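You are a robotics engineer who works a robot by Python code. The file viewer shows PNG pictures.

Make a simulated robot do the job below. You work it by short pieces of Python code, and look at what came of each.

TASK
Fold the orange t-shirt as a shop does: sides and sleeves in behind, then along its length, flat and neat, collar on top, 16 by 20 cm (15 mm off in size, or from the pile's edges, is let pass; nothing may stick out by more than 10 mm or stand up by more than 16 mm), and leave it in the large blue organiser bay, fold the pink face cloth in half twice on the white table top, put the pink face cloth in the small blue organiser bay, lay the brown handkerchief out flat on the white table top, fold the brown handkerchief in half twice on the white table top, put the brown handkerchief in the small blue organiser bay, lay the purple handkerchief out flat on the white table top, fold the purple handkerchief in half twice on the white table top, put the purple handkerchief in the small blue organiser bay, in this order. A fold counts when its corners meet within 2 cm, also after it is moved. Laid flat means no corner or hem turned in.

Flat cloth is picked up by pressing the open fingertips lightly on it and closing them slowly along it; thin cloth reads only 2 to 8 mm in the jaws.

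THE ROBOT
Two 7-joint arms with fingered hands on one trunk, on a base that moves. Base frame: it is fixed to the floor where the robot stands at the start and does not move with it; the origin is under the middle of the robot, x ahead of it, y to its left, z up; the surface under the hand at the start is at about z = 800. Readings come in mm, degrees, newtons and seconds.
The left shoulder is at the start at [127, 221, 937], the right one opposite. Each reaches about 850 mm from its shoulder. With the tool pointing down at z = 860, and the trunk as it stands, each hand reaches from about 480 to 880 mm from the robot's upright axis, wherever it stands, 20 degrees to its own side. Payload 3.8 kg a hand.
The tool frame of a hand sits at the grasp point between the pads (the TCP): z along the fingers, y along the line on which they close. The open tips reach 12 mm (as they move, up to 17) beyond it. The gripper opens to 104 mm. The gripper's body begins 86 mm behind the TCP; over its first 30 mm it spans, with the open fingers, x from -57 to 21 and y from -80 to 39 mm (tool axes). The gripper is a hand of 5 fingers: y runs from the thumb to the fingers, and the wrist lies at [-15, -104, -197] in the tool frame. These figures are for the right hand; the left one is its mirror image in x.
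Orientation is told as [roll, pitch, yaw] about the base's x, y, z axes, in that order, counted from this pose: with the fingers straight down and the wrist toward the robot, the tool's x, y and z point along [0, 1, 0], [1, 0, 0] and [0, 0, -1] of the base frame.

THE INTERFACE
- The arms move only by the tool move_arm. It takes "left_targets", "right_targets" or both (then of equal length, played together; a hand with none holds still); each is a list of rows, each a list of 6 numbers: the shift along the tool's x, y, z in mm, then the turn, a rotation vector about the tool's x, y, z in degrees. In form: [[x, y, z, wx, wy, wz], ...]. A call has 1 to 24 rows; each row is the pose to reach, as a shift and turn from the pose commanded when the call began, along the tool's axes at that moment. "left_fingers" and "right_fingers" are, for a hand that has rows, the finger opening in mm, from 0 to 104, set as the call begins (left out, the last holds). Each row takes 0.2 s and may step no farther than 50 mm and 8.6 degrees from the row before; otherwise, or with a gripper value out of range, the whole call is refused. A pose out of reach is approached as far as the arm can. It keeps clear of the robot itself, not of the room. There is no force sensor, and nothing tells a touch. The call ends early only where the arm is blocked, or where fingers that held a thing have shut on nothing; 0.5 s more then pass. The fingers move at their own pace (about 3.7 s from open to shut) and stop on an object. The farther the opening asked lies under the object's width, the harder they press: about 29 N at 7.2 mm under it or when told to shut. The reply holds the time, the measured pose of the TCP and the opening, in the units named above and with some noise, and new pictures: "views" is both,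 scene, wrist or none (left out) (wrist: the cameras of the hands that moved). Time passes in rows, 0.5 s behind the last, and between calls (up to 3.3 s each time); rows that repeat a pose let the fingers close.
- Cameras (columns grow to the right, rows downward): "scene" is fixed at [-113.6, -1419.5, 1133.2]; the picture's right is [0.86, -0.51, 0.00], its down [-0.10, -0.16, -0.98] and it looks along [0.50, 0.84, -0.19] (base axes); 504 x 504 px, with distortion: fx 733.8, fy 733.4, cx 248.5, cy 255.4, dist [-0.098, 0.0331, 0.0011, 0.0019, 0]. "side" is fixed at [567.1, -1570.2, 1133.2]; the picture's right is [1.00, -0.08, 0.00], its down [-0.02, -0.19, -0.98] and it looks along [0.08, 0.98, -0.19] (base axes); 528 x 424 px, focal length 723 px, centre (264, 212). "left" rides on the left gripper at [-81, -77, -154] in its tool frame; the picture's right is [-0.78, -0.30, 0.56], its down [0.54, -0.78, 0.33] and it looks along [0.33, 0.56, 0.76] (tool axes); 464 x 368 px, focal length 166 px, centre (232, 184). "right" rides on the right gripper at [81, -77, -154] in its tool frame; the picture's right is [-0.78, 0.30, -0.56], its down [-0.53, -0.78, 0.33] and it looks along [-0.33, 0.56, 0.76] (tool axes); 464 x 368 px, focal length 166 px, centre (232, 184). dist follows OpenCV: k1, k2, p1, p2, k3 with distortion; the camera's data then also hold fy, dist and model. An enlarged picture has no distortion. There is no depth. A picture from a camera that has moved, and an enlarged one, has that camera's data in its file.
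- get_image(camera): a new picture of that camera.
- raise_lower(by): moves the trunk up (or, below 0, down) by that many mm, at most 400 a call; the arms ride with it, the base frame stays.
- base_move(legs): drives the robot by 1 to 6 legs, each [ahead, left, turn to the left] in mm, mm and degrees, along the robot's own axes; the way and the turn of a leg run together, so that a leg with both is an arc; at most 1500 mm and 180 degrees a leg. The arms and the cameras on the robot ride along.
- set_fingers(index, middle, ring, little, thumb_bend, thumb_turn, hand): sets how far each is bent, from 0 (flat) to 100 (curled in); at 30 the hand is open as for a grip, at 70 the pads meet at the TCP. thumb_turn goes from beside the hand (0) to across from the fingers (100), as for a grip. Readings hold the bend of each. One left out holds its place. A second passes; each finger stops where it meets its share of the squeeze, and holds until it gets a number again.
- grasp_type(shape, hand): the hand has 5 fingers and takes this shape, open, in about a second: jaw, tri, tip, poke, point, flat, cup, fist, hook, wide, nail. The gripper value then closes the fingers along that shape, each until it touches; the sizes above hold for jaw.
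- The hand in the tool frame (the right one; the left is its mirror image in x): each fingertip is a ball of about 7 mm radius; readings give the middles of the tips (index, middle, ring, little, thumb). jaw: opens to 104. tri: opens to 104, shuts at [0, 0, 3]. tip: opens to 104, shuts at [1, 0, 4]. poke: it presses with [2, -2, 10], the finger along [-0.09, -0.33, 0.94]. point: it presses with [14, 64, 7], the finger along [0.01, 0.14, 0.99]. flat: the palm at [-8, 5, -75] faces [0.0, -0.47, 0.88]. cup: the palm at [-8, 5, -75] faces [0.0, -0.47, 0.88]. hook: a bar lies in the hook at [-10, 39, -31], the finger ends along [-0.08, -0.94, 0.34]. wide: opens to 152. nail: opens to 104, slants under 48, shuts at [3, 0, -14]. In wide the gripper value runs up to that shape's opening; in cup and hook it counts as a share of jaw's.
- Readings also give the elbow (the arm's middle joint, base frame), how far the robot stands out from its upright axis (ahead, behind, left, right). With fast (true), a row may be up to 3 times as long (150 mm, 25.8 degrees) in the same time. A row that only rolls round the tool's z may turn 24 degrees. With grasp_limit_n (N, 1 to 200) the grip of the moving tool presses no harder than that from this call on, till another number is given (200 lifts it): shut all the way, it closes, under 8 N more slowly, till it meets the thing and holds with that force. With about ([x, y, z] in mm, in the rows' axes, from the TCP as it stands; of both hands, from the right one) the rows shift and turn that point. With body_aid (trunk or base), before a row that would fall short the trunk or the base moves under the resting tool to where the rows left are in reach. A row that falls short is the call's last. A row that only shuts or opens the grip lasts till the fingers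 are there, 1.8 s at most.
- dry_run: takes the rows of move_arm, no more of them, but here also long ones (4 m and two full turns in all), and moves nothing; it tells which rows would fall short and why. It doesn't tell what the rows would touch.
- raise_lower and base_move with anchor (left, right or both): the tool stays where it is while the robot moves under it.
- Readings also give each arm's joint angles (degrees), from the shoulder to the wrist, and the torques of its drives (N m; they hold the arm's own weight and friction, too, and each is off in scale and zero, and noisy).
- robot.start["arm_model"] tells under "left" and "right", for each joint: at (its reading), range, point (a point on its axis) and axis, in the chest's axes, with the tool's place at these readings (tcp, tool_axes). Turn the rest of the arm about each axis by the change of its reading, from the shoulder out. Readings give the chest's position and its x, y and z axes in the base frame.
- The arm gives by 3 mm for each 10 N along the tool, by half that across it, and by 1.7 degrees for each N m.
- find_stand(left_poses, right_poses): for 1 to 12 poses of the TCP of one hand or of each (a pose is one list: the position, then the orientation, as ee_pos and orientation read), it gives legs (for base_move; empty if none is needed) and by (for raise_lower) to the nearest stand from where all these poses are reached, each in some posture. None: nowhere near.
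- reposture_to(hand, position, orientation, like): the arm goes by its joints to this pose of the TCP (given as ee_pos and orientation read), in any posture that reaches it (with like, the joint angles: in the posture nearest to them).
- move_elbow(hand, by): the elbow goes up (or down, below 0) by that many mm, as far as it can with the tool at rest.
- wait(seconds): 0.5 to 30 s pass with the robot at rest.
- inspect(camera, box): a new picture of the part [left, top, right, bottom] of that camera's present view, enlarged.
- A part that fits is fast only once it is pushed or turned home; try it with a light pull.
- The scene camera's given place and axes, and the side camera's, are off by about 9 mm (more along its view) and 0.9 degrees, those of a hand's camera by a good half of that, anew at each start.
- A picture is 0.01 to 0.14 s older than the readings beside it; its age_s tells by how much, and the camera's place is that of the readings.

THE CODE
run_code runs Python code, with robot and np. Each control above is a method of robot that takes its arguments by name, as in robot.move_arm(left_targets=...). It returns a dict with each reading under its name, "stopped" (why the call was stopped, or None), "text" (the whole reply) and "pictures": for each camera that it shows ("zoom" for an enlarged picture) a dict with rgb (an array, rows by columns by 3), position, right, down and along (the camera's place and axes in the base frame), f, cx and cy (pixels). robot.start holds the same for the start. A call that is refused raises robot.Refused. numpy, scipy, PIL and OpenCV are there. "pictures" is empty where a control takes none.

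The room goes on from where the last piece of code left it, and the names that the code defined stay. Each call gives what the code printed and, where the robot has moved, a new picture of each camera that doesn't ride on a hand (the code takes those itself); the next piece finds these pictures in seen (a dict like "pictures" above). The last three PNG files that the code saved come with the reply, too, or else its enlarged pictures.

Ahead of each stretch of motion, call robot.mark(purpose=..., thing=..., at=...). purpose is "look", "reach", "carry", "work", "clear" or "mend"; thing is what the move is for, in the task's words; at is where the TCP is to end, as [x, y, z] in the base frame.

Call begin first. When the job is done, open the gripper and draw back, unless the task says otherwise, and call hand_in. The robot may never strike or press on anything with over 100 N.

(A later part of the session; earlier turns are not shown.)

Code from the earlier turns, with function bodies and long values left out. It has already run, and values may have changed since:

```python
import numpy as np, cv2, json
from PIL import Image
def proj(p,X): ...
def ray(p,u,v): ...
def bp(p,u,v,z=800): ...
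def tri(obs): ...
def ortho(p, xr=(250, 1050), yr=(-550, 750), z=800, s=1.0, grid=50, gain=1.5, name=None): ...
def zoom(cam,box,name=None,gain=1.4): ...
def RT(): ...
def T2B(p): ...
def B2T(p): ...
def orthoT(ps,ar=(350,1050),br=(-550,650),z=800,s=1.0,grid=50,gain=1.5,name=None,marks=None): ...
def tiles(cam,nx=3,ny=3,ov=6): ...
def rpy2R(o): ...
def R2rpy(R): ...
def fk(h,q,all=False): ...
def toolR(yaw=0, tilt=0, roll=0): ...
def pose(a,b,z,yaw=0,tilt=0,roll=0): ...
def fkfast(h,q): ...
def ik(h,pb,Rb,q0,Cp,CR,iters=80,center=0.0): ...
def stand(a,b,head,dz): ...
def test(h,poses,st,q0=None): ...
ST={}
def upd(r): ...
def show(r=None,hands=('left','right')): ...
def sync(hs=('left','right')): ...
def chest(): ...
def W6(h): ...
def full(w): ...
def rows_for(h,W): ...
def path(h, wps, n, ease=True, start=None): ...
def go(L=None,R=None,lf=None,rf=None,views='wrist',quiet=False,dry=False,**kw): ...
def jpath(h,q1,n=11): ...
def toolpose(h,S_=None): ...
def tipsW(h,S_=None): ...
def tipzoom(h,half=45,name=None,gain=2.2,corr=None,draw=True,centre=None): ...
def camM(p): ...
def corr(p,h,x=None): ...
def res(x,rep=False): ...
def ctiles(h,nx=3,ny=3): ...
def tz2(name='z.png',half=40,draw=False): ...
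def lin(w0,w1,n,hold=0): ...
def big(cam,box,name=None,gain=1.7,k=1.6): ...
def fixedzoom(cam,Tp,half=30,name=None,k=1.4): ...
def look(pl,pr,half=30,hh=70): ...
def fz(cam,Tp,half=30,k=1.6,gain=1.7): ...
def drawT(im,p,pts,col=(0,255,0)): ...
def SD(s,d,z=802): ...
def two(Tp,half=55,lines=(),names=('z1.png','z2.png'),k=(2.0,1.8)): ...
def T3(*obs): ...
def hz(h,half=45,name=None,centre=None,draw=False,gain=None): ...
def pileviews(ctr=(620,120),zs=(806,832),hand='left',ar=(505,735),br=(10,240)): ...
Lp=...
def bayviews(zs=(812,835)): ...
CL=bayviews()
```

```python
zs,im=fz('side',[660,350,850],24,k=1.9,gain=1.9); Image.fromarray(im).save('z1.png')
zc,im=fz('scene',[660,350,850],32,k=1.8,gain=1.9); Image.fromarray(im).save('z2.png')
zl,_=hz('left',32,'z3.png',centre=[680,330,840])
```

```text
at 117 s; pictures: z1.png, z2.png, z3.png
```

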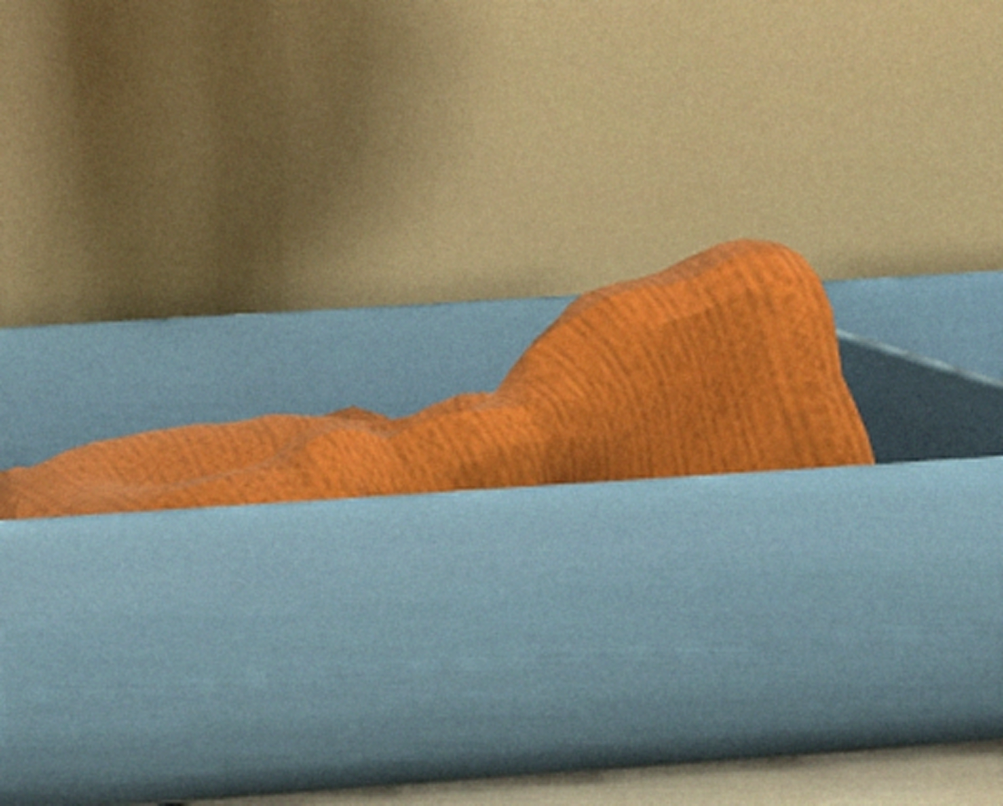

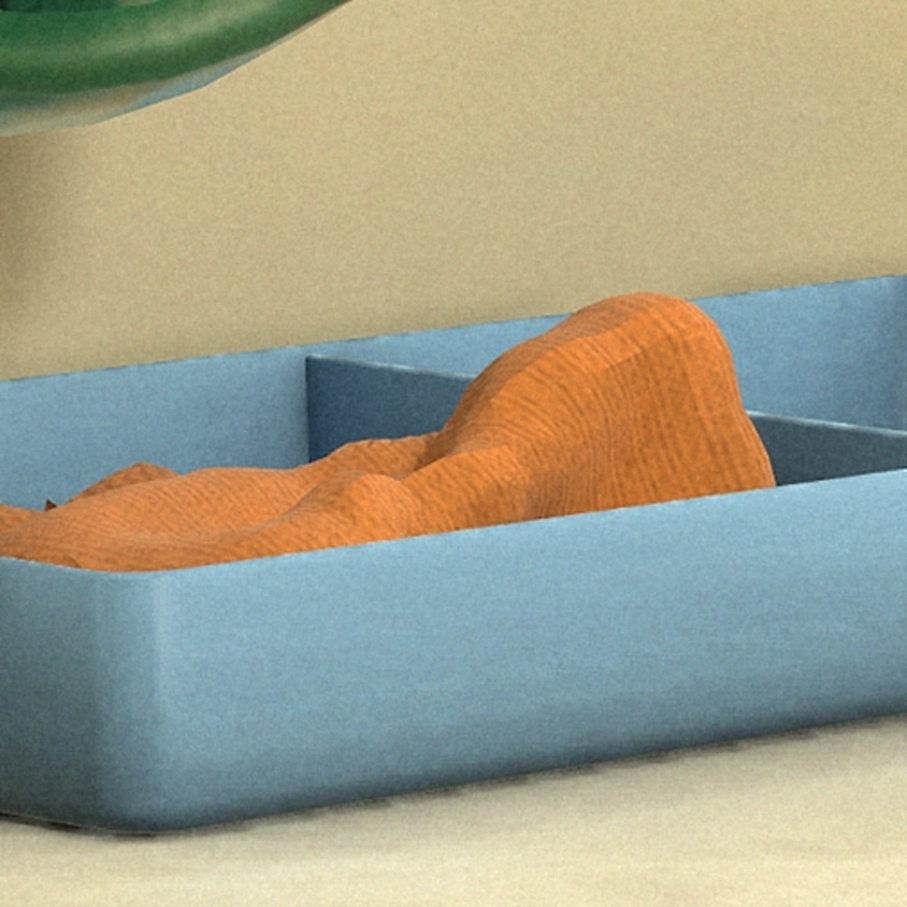

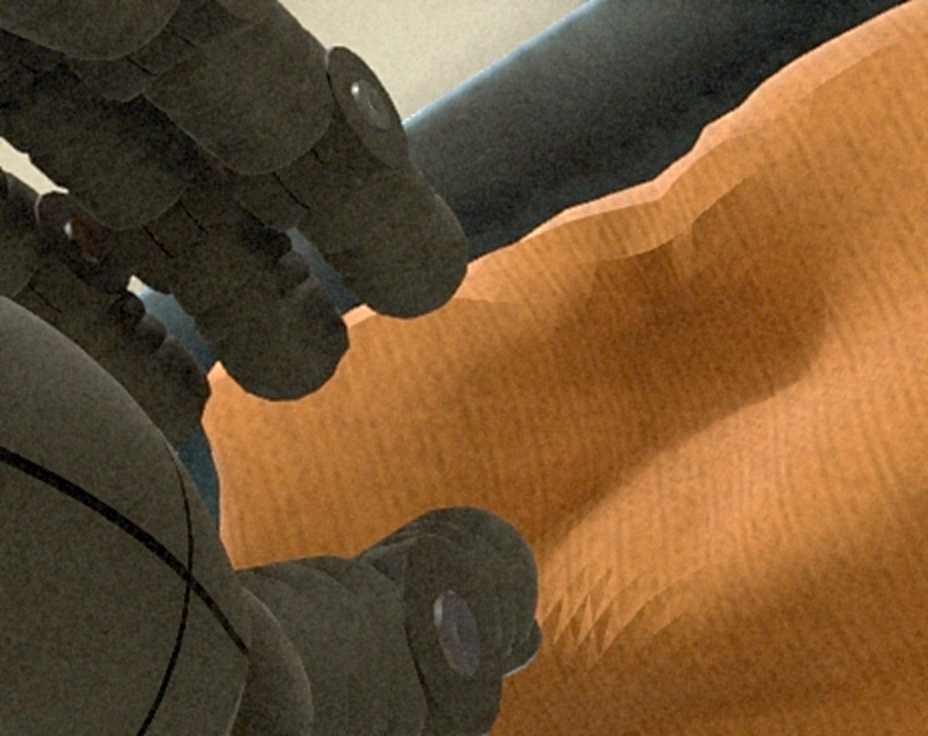

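```python
robot.mark(purpose='mend',thing='orange t-shirt',at=list(T2B([674,447,837])))
r=go(path('left',[[672,412,900,-88,-12],[682,415,837,-88,-16]],10),None)
hz('left',100,'z1.png',centre=[660,410,830]);
```

```text
t 119.7 base [88.2, 0.5, 18.4] chest [115.6, 11.6, 1104.1] 11.5
left T [682.1 414.6 836.8] rpyT [  0.   15.9 -87.8] w 19.5 q [93, 47, -79, 38, 104, -91, -96] elb [ 375.  385. 1069.]
    left meas-cmd [ 0.1 -0.4 -0.2] tips [[-5.8, 17.1, 3.4], [10.9, 17.6, 4.1], [27.6, 17.5, -0.3], [0.2, -18.0, 3.5]] tq [10.6, 1.4, 6.46, 0.54, 0.56, 0.08, 0.03]
at 120 s; pictures: scene, side, z1.png
```

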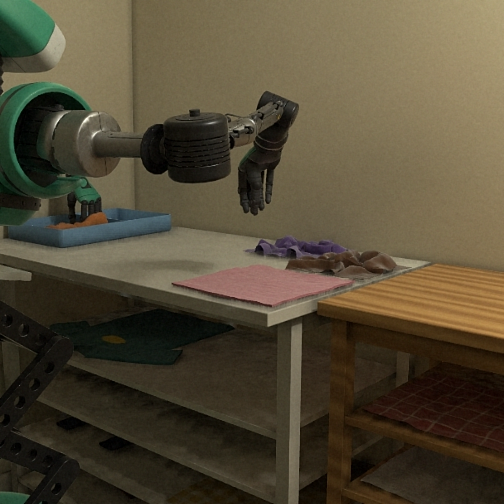

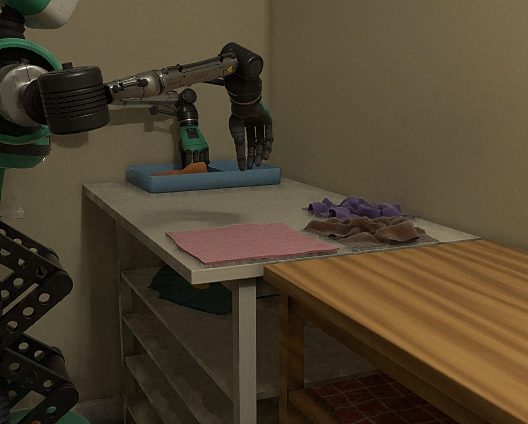

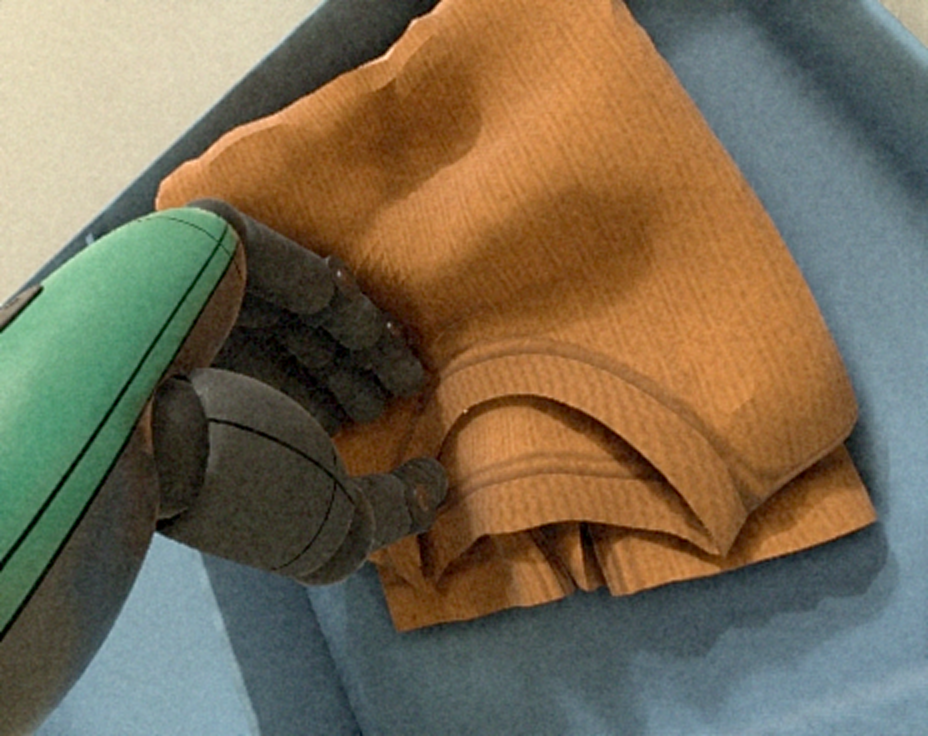

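```python
r=go([[682,415,833,-88,-16]],None,views=None)
dz=ST['left_ee_pos'][2]-833
z_=833 if dz>0.5 else 831
print(dz,z_)
r=go(path('left',[[677,446,z_,-85,-18]],8,start=[682,415,z_,-88,-16]),None)
CL=bayviews(); hz('left',100,'z2.png',centre=[660,430,830]);
Image.fromarray(fz('side',[660,350,850],24,k=1.5,gain=1.9)[1]).save('z3.png')
```

```text
t 120.3 base [88.2, 0.5, 18.4] chest [115.4, 11.2, 1104.1] 11.5
left T [681.5 414.6 833.5] rpyT [  0.1  15.9 -87.8] w 19.5 q [92, 46, -79, 38, 104, -90, -97] elb [ 375.  385. 1067.]
    left meas-cmd [-0.5 -0.4  0.5] tips [[-5.6, 15.5, 3.9], [11.2, 15.9, 3.3], [27.6, 17.5, -0.3], [0.2, -18.0, 3.5]] tq [9.74, 1.41, 5.88, 0.48, 0.49, 0.08, -0.01]
0.5 831
t 122.2 base [88.2, 0.5, 18.4] chest [115.4, 11.1, 1104.0] 11.5
left T [677.4 444.7 832.1] rpyT [ -0.   17.6 -85.1] w 20.6 q [93, 46, -79, 33, 102, -91, -99] elb [ 377.  382. 1068.]
    left meas-cmd [ 0.4 -1.3  1.1] tips [[-5.7, 16.8, 4.7], [10.9, 17.3, 4.1], [27.6, 17.5, -0.3], [0.2, -18.0, 3.5]] tq [9.94, 1.8, 4.36, -0.13, -0.18, 0.1, -0.05]
[ 595.1110568   462.08872014 1001.84211858]
at 122 s; pictures: scene, side, z1.png, z2.png, z3.png
```

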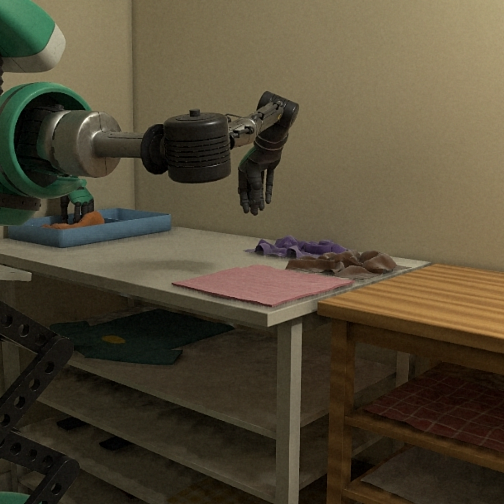

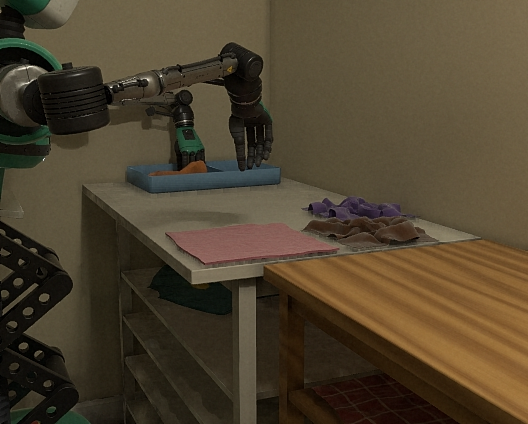

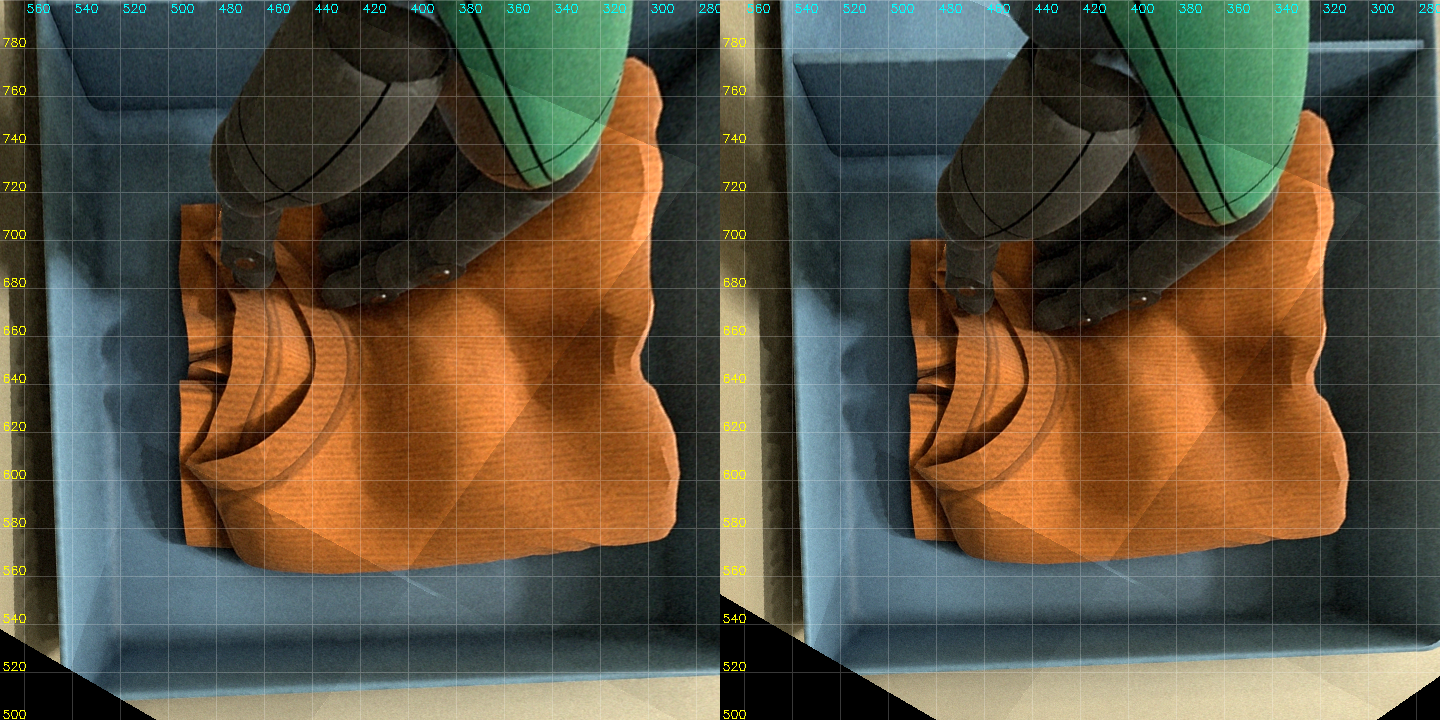

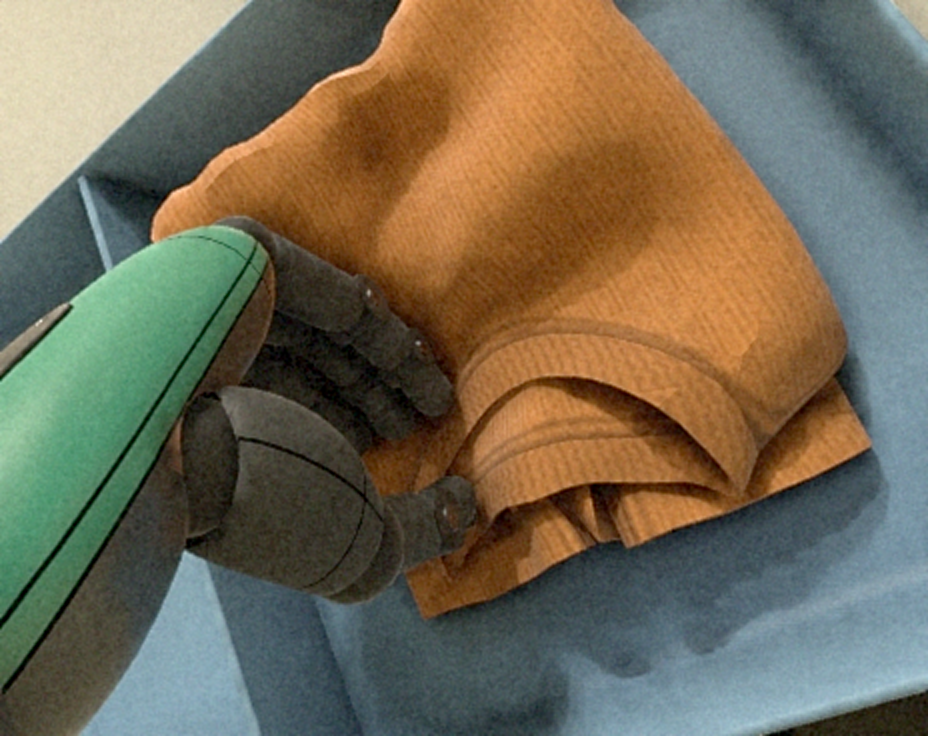

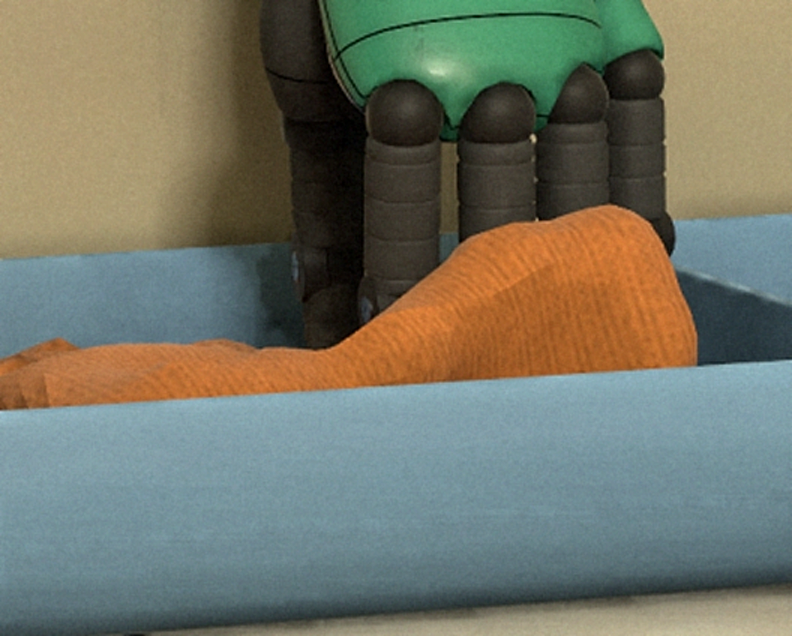

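```python
robot.mark(purpose='mend',thing='orange t-shirt',at=list(T2B([696,340,837])))
Lp=path('left',[[678,442,856,-86,-14],[692,395,890,-88,-3],[696,366,878,-88,2],[696,345,850,-88,3],[696,340,836,-88,3]],15)
r=go(Lp,None)
hz('left',100,'z2.png',centre=[660,380,830]);
Image.fromarray(fz('side',[660,350,850],24,k=1.5,gain=1.9)[1]).save('z3.png')
```

```text
t 125.9 base [88.2, 0.5, 18.4] chest [115.5, 11.6, 1104.3] 11.5
left T [695.8 340.6 835.9] rpyT [ -0.   -2.7 -88. ] w 19.7 q [88, 40, -66, 29, 111, -95, -99] elb [ 393.  358. 1050.]
    left meas-cmd [-0.2  0.6 -0.1] tips [[-5.7, 16.8, 4.7], [10.9, 17.3, 4.1], [27.6, 17.5, -0.3], [0.2, -18.0, 3.5]] tq [11.05, 1.92, 5.4, 1.35, 1.22, -0.09, 0.0]
at 126 s; pictures: scene, side, z2.png, z3.png
```

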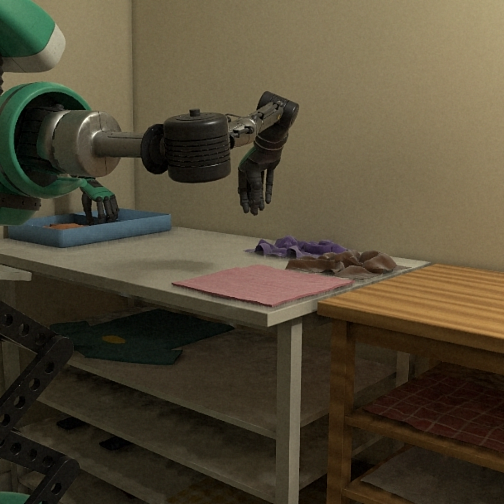

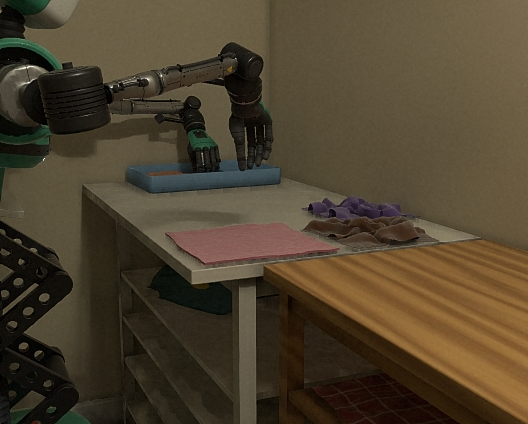

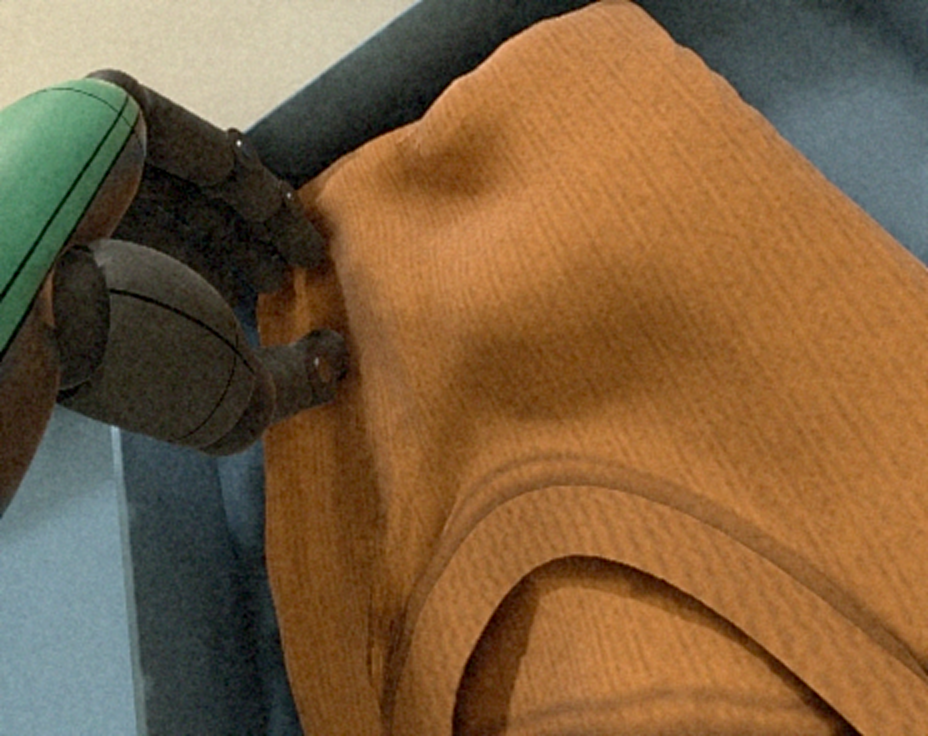

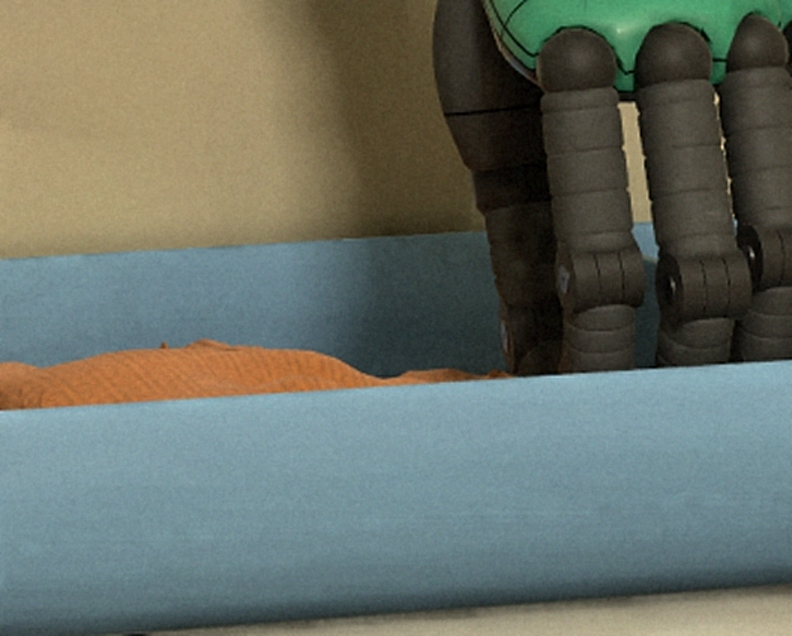

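```python
robot.mark(purpose='clear',thing='orange t-shirt',at=list(T2B([680,330,975])))
r=go(path('left',[[694,340,880,-88,2],[680,330,975,-88,0]],7),None)
CL=bayviews(zs=(818,842)); ZA,_=hz('left',62,'z2.png',centre=[645,400,830]);
a=fz('side',[650,380,845],24,k=1.4,gain=1.9)[1]; b=fz('scene',[650,380,845],34,k=1.4,gain=1.9)[1]
Image.fromarray(np.hstack([a,b[50:50+a.shape[0]]])).save('z3.png')
```

```text
t 127.6 base [88.2, 0.5, 18.4] chest [115.5, 11.4, 1104.1] 11.5
left T [679.8 329.7 974.8] rpyT [  0.1   0.1 -88. ] w 19.7 q [99, 47, -66, 46, 111, -102, -82] elb [ 373.  389. 1098.]
    left meas-cmd [-0.2 -0.3 -0.2] tips [[-5.7, 16.8, 4.7], [10.9, 17.3, 4.1], [27.6, 17.5, -0.3], [0.2, -18.0, 3.5]] tq [10.7, 0.1, 7.13, 1.14, 1.14, 0.0, -0.02]
[ 596.38958096  401.29109034 1129.1560252 ]
at 128 s; pictures: scene, side, z1.png, z2.png, z3.png
```

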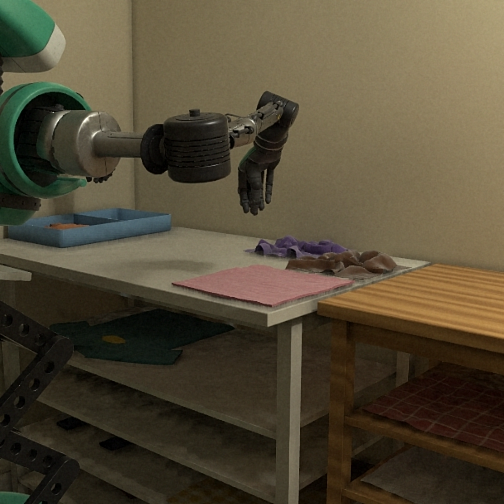

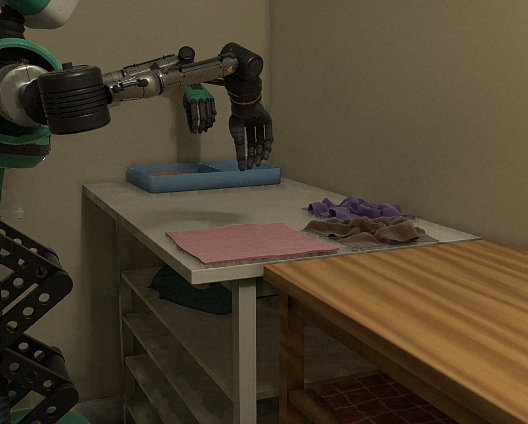

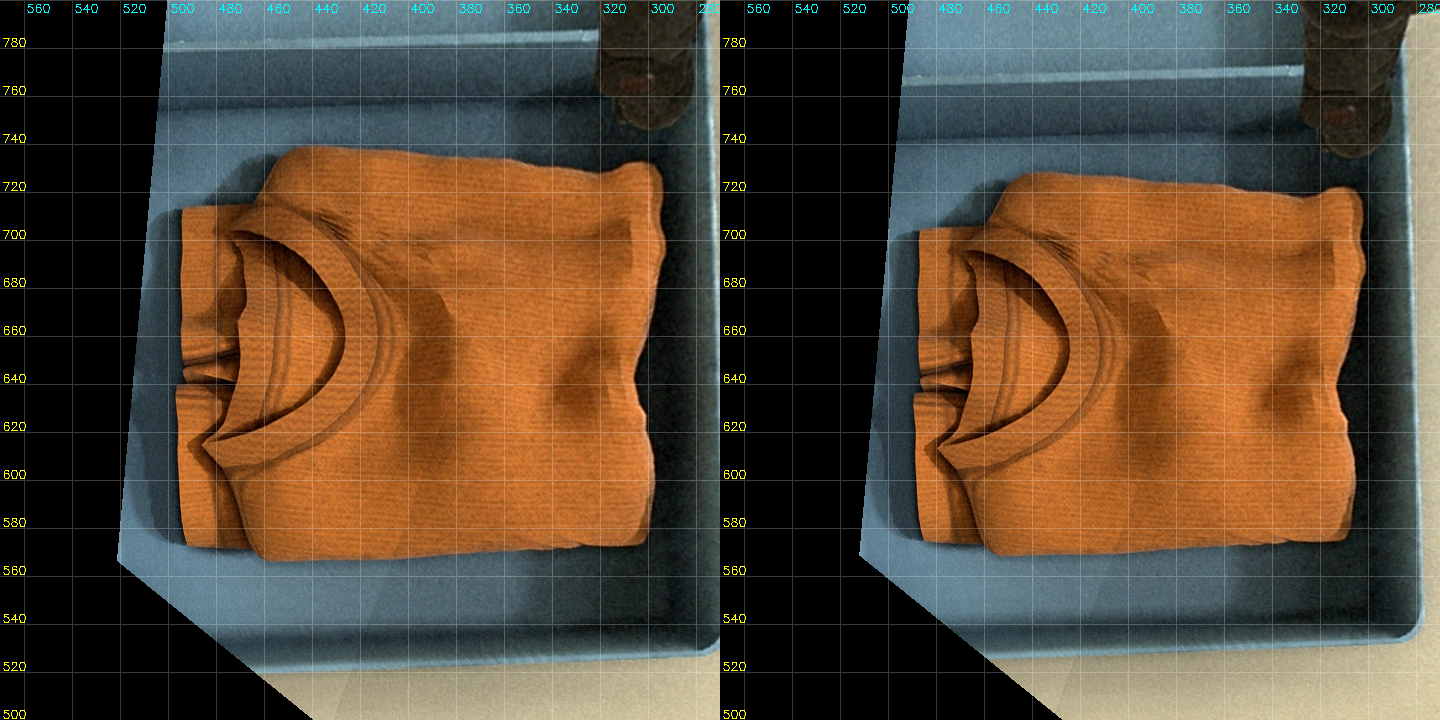

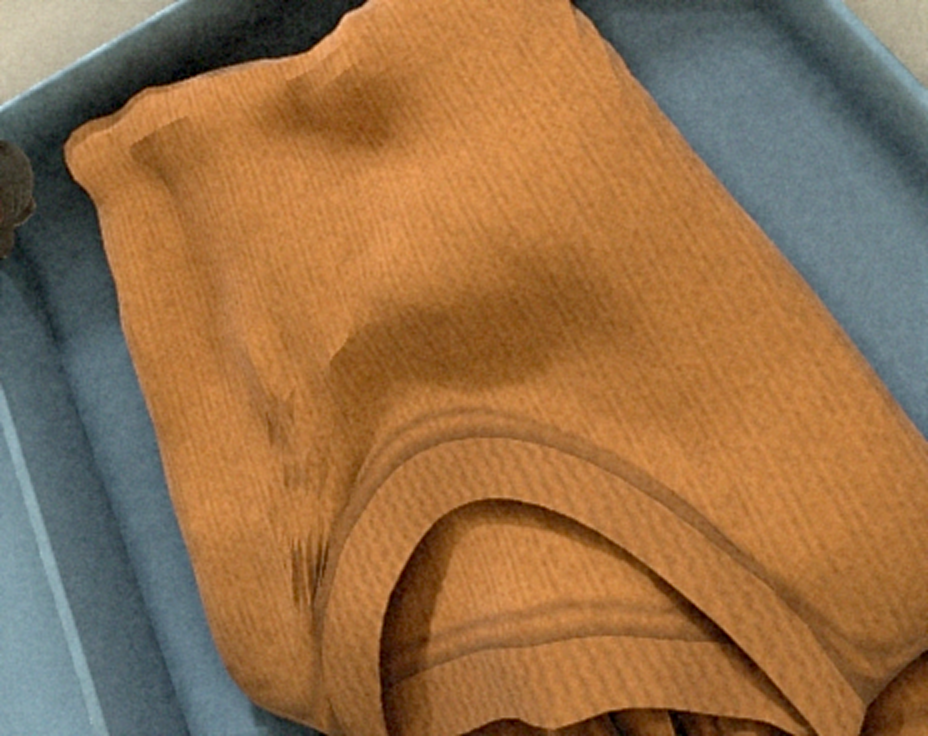

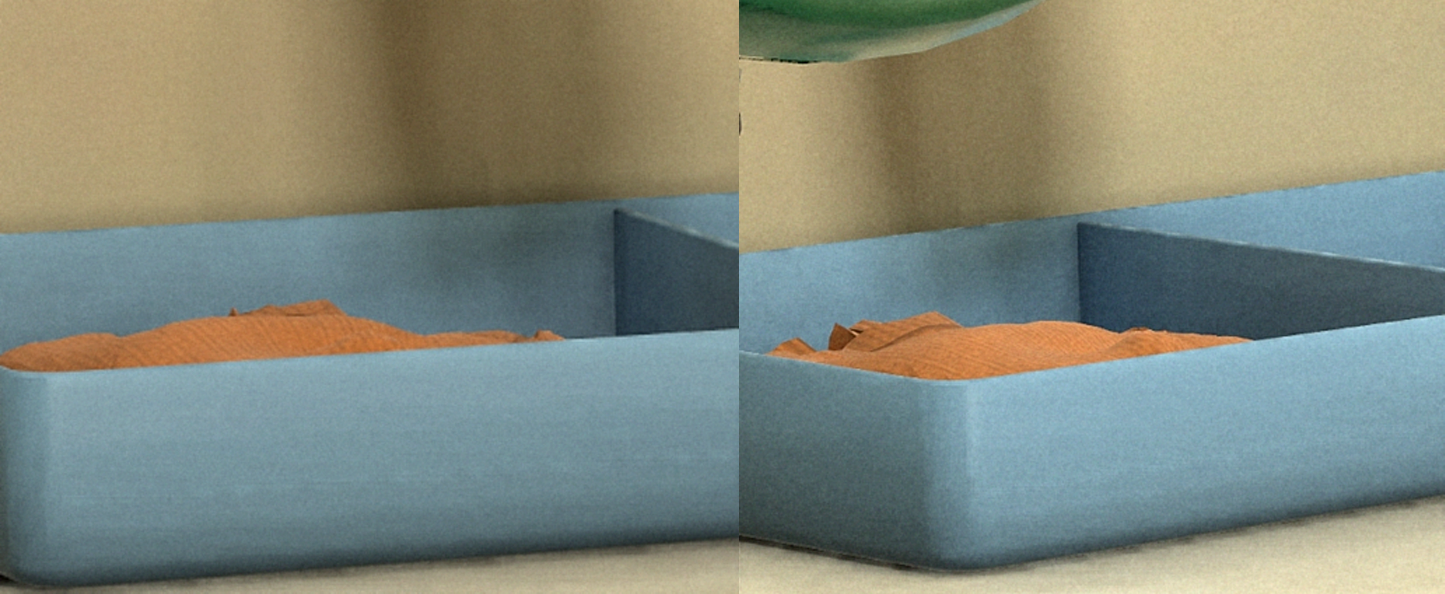

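```python
zs,_=fz('side',[650,380,845],24,k=1.4); zc,_=fz('scene',[650,380,845],34,k=1.4)
def atb(z,u,v,b):
    o=B2T(z['position']); d=B2T(ray(z,u,v)); return np.round(o+d*(b-o[1])/d[1])
print('hump',atb(zs,265,316,372),atb(zc,321,372,372))
print('far band',atb(zs,325,301,450),atb(zc,196,362,450))
print('near shoulder',atb(zs,90,334,460),atb(zs,90,334,320))
print('far fold',atb(zs,545,331,305),atb(zc,400,378,305))
print('rim',atb(zs,370,354,290), atb(zs,370,213,530))
CLA=CL
```

```text
hump [619. 372. 844.] [632. 372. 843.]
far band [657. 450. 836.] [646. 450. 837.]
near shoulder [600. 460. 830.] [562. 320. 850.]
far fold [667. 305. 846.] [609. 305. 851.]
rim [620. 290. 846.] [694. 530. 847.]
at 128 s; pictures: 581_zoom.png, 582_zoom.png
```

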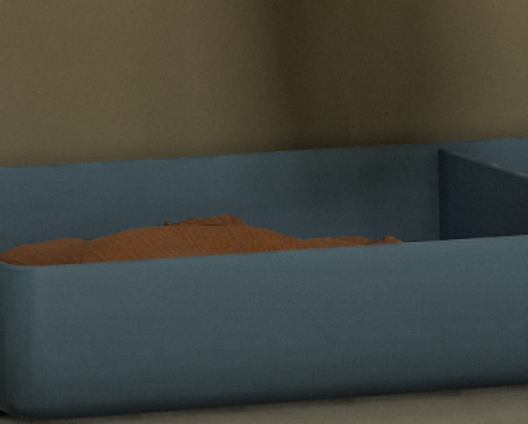

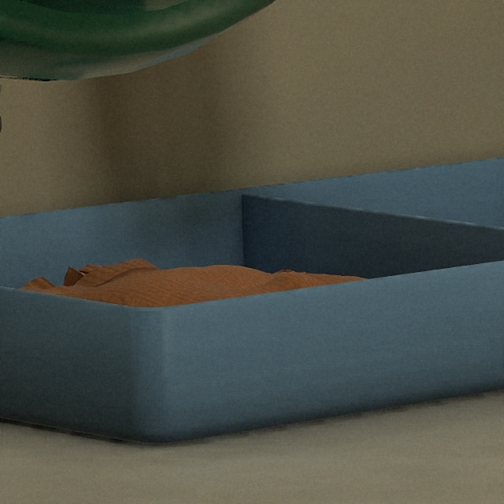

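```python
robot.mark(purpose='mend',thing='orange t-shirt',at=list(T2B([688,448,842])))
r=go(path('left',[[675,375,955,-42,5],[684,440,885,0,14]],14),None)
CL=bayviews(zs=(830,842)); ZB,_=hz('left',62,'z2.png',centre=[660,430,835]); CLB=CL
```

```text
t 130.8 base [88.2, 0.5, 18.4] chest [116.1, 11.7, 1103.4] 11.6
left T [684.4 440.4 884.5] rpyT [ -0.1 -13.9  -0. ] w 19.7 q [78, 85, -72, 95, 74, -35, 17] elb [ 208.  482. 1083.]
    left meas-cmd [ 0.4  0.4 -0.5] tips [[-5.7, 16.8, 4.7], [10.9, 17.3, 4.1], [27.6, 17.5, -0.3], [0.2, -18.0, 3.5]] tq [6.31, 3.55, 10.74, -0.2, -0.16, 0.62, -0.03]
[ 575.95897322  359.29178978 1016.41397047]
at 131 s; pictures: scene, side, z1.png, z2.png
```

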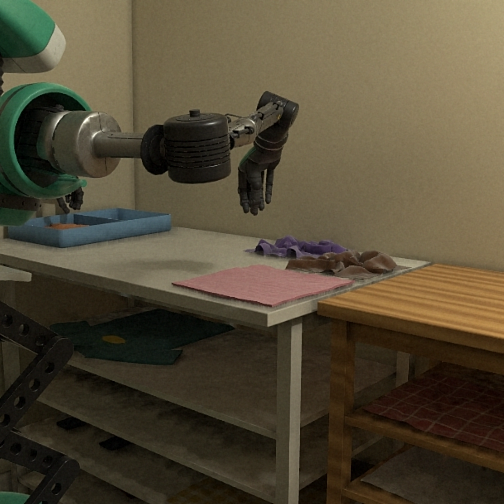

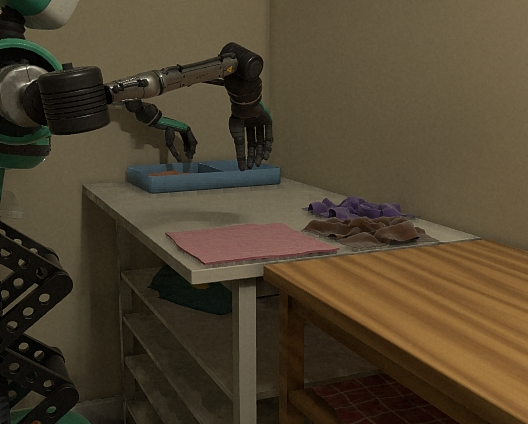

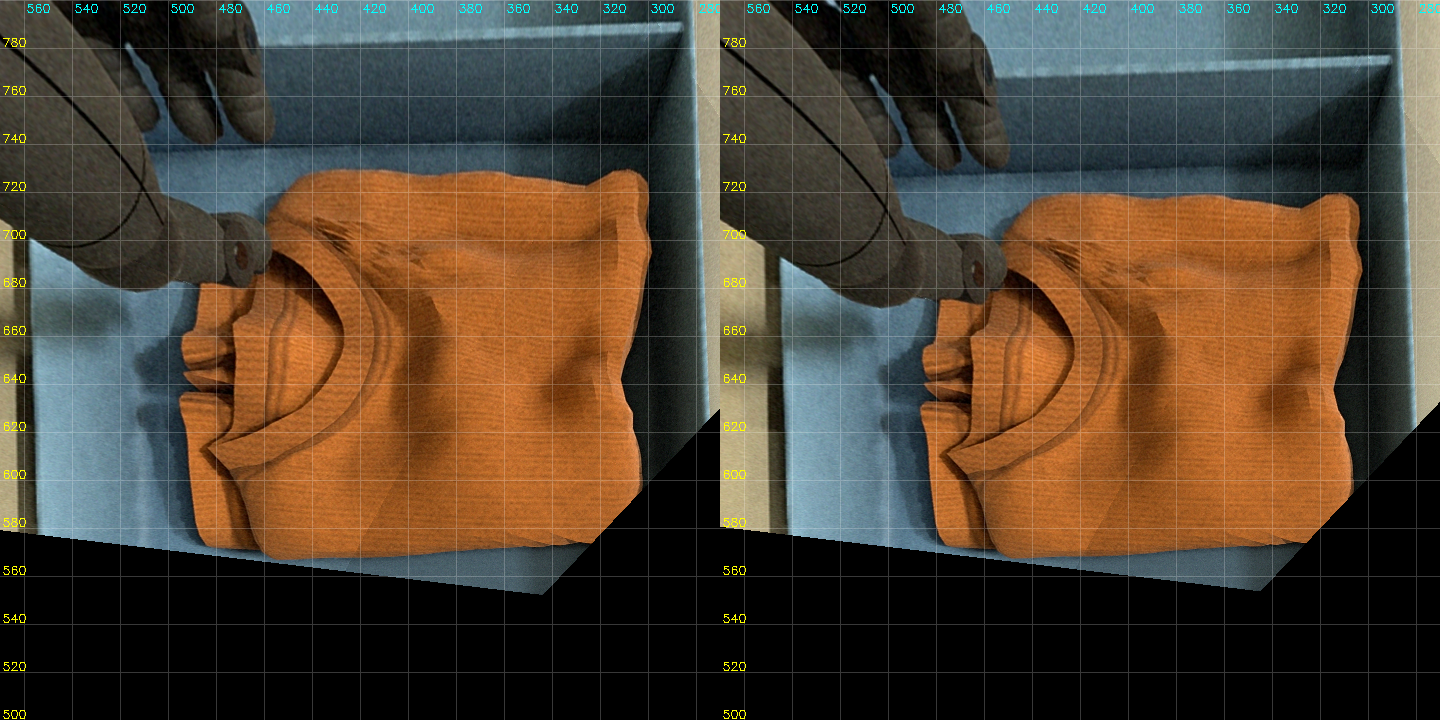

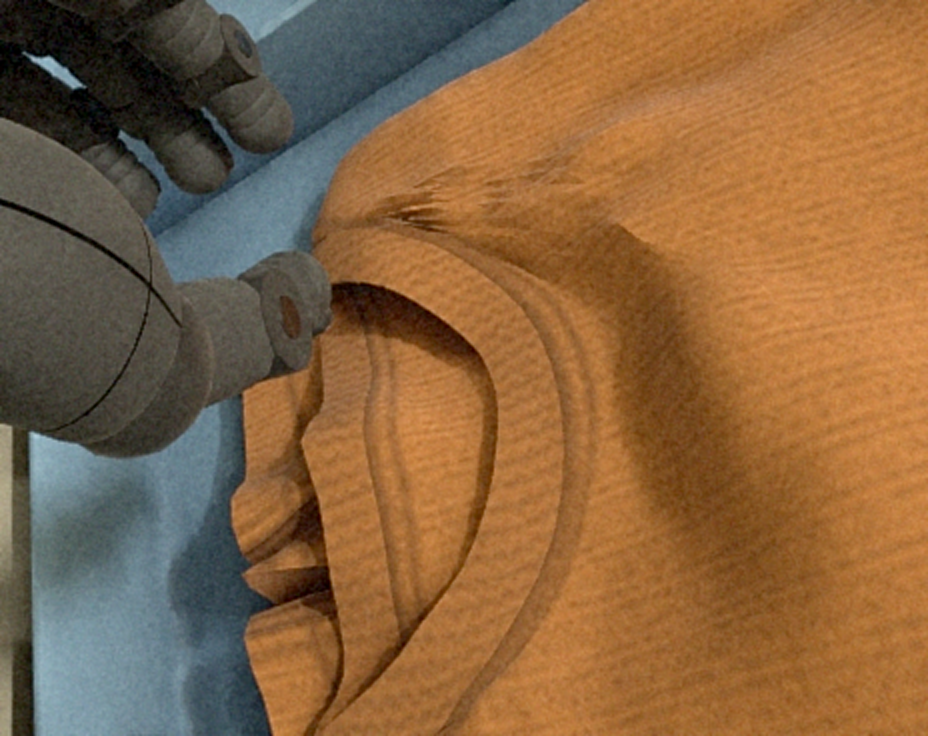

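```python
def gray(C_,ar,br,z,s,off=(0,0)):
    im=orthoT(C_,ar=(ar[0]+off[0],ar[1]+off[0]),br=(br[0]+off[1],br[1]+off[1]),s=s,z=z,grid=0,gain=1.0).astype(np.float32)
    g=np.log(im.sum(2)+8); return cv2.GaussianBlur(g,(0,0),0.5*s)-cv2.GaussianBlur(g,(0,0),3*s), im
def sweep(CA_,CB_,ar,br,zs,s=2,off=(0,0),win=5):
    sc=[]
    for z in zs:
        a,_=gray(CA_,ar,br,z,s); b,_=gray(CB_,ar,br,z,s,off)
        h=min(a.shape[0],b.shape[0]); w=min(a.shape[1],b.shape[1]); a=a[:h,:w]; b=b[:h,:w]
        G=lambda x:cv2.GaussianBlur(x,(0,0),win*s)
        sc.append(G(a*b)/np.sqrt(G(a*a)*G(b*b)+1e-12))
    h=min(x.shape[0] for x in sc); w=min(x.shape[1] for x in sc)
    return np.array([x[:h,:w] for x in sc])
ar=(555,745); br=(285,505); zs=np.arange(805,865,2.0)
best=None
for d in (-3,-2,-1,0,1,2,3):
    sc=sweep(CLA,CLB,(600,720),(400,490),zs[::2],off=(d*0.7,-d*0.7)); print(d,round(float(sc.max(0).mean()),3))
    if best is None or sc.max(0).mean()>best[0]: best=(sc.max(0).mean(),d)
d=best[1]; sc=sweep(CLA,CLB,ar,br,zs,off=(d*0.7,-d*0.7))
def showH(sc,zs,ar,br,C_,name,s=2,thr=0.45,lo=815,hi=855):
    H=zs[sc.argmax(0)]; Q=sc.max(0)
    col=cv2.applyColorMap(np.clip((H-lo)/(hi-lo)*255,0,255).astype(np.uint8),cv2.COLORMAP_JET)[...,::-1].copy(); col[Q<thr]=0
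    base=orthoT(C_,ar=ar,br=br,s=s,z=835,grid=0,gain=2.2)[:H.shape[0],:H.shape[1]]
    col=cv2.resize(col,None,fx=1.6,fy=1.6); base=cv2.resize(base,None,fx=1.6,fy=1.6)
    for i in range(10*s,H.shape[0],15*s):
        for j in range(10*s,H.shape[1],15*s):
            if Q[i,j]>thr: cv2.putText(base,str(int(H[i,j]-800)),(int(j*1.6)-8,int(i*1.6)+4),cv2.FONT_HERSHEY_SIMPLEX,0.45,(255,255,255),1)
    Image.fromarray(np.hstack([base,col])).save(name); return H,Q
H,Q=showH(sc,zs,ar,br,CLA,'z1.png')
```

```text
-3 0.533
-2 0.618
-1 0.677
0 0.601
1 0.484
2 0.417
3 0.373
at 131 s; pictures: z1.png
```

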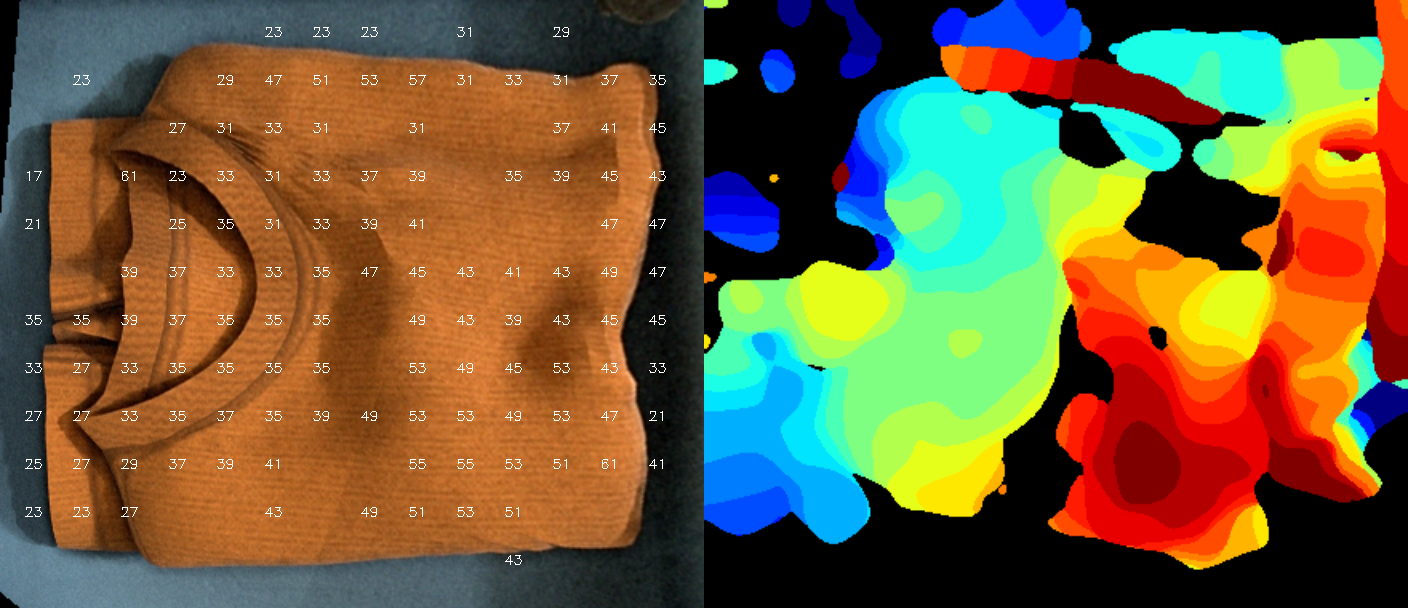

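```python
r=go(path('left',[[688.5,449,836,0,14]],5),None,views=None)
hz('left',45,'z1.png')
r=go(lin([688.5,449,836,0,14],[694,449,837,0,14],4,1),None,lf=0)
hz('left',45,'z2.png');
```

```text
t 132.2 base [88.2, 0.5, 18.4] chest [116.2, 11.7, 1103.4] 11.6
left T [688.6 449.3 835.2] rpyT [  0.  -13.8  -0.1] w 19.7 q [74, 82, -74, 90, 74, -28, 16] elb [ 218.  479. 1072.]
    left meas-cmd [ 0.1  0.3 -0.8] tips [[-5.7, 16.8, 4.7], [10.9, 17.3, 4.1], [27.6, 17.5, -0.3], [0.2, -18.0, 3.5]] tq [6.5, 4.34, 10.23, -0.28, -0.28, 0.72, 0.04]
t 134.3 base [88.2, 0.5, 18.4] chest [116.1, 11.6, 1103.4] 11.6
left T [694.1 449.2 836.5] rpyT [ -0.  -13.8  -0. ] w 0.0 q [74, 81, -74, 89, 74, -29, 16] elb [ 223.  479. 1070.]
    left meas-cmd [ 0.1  0.2 -0.5] tips [[-6.5, 4.0, 4.5], [11.1, 0.5, 4.0], [28.4, -0.2, 0.9], [-0.4, -5.9, 3.9]] tq [6.97, 4.54, 10.48, -0.07, -0.18, 0.66, 0.05]
at 135 s; pictures: scene, side, z1.png, z2.png
```

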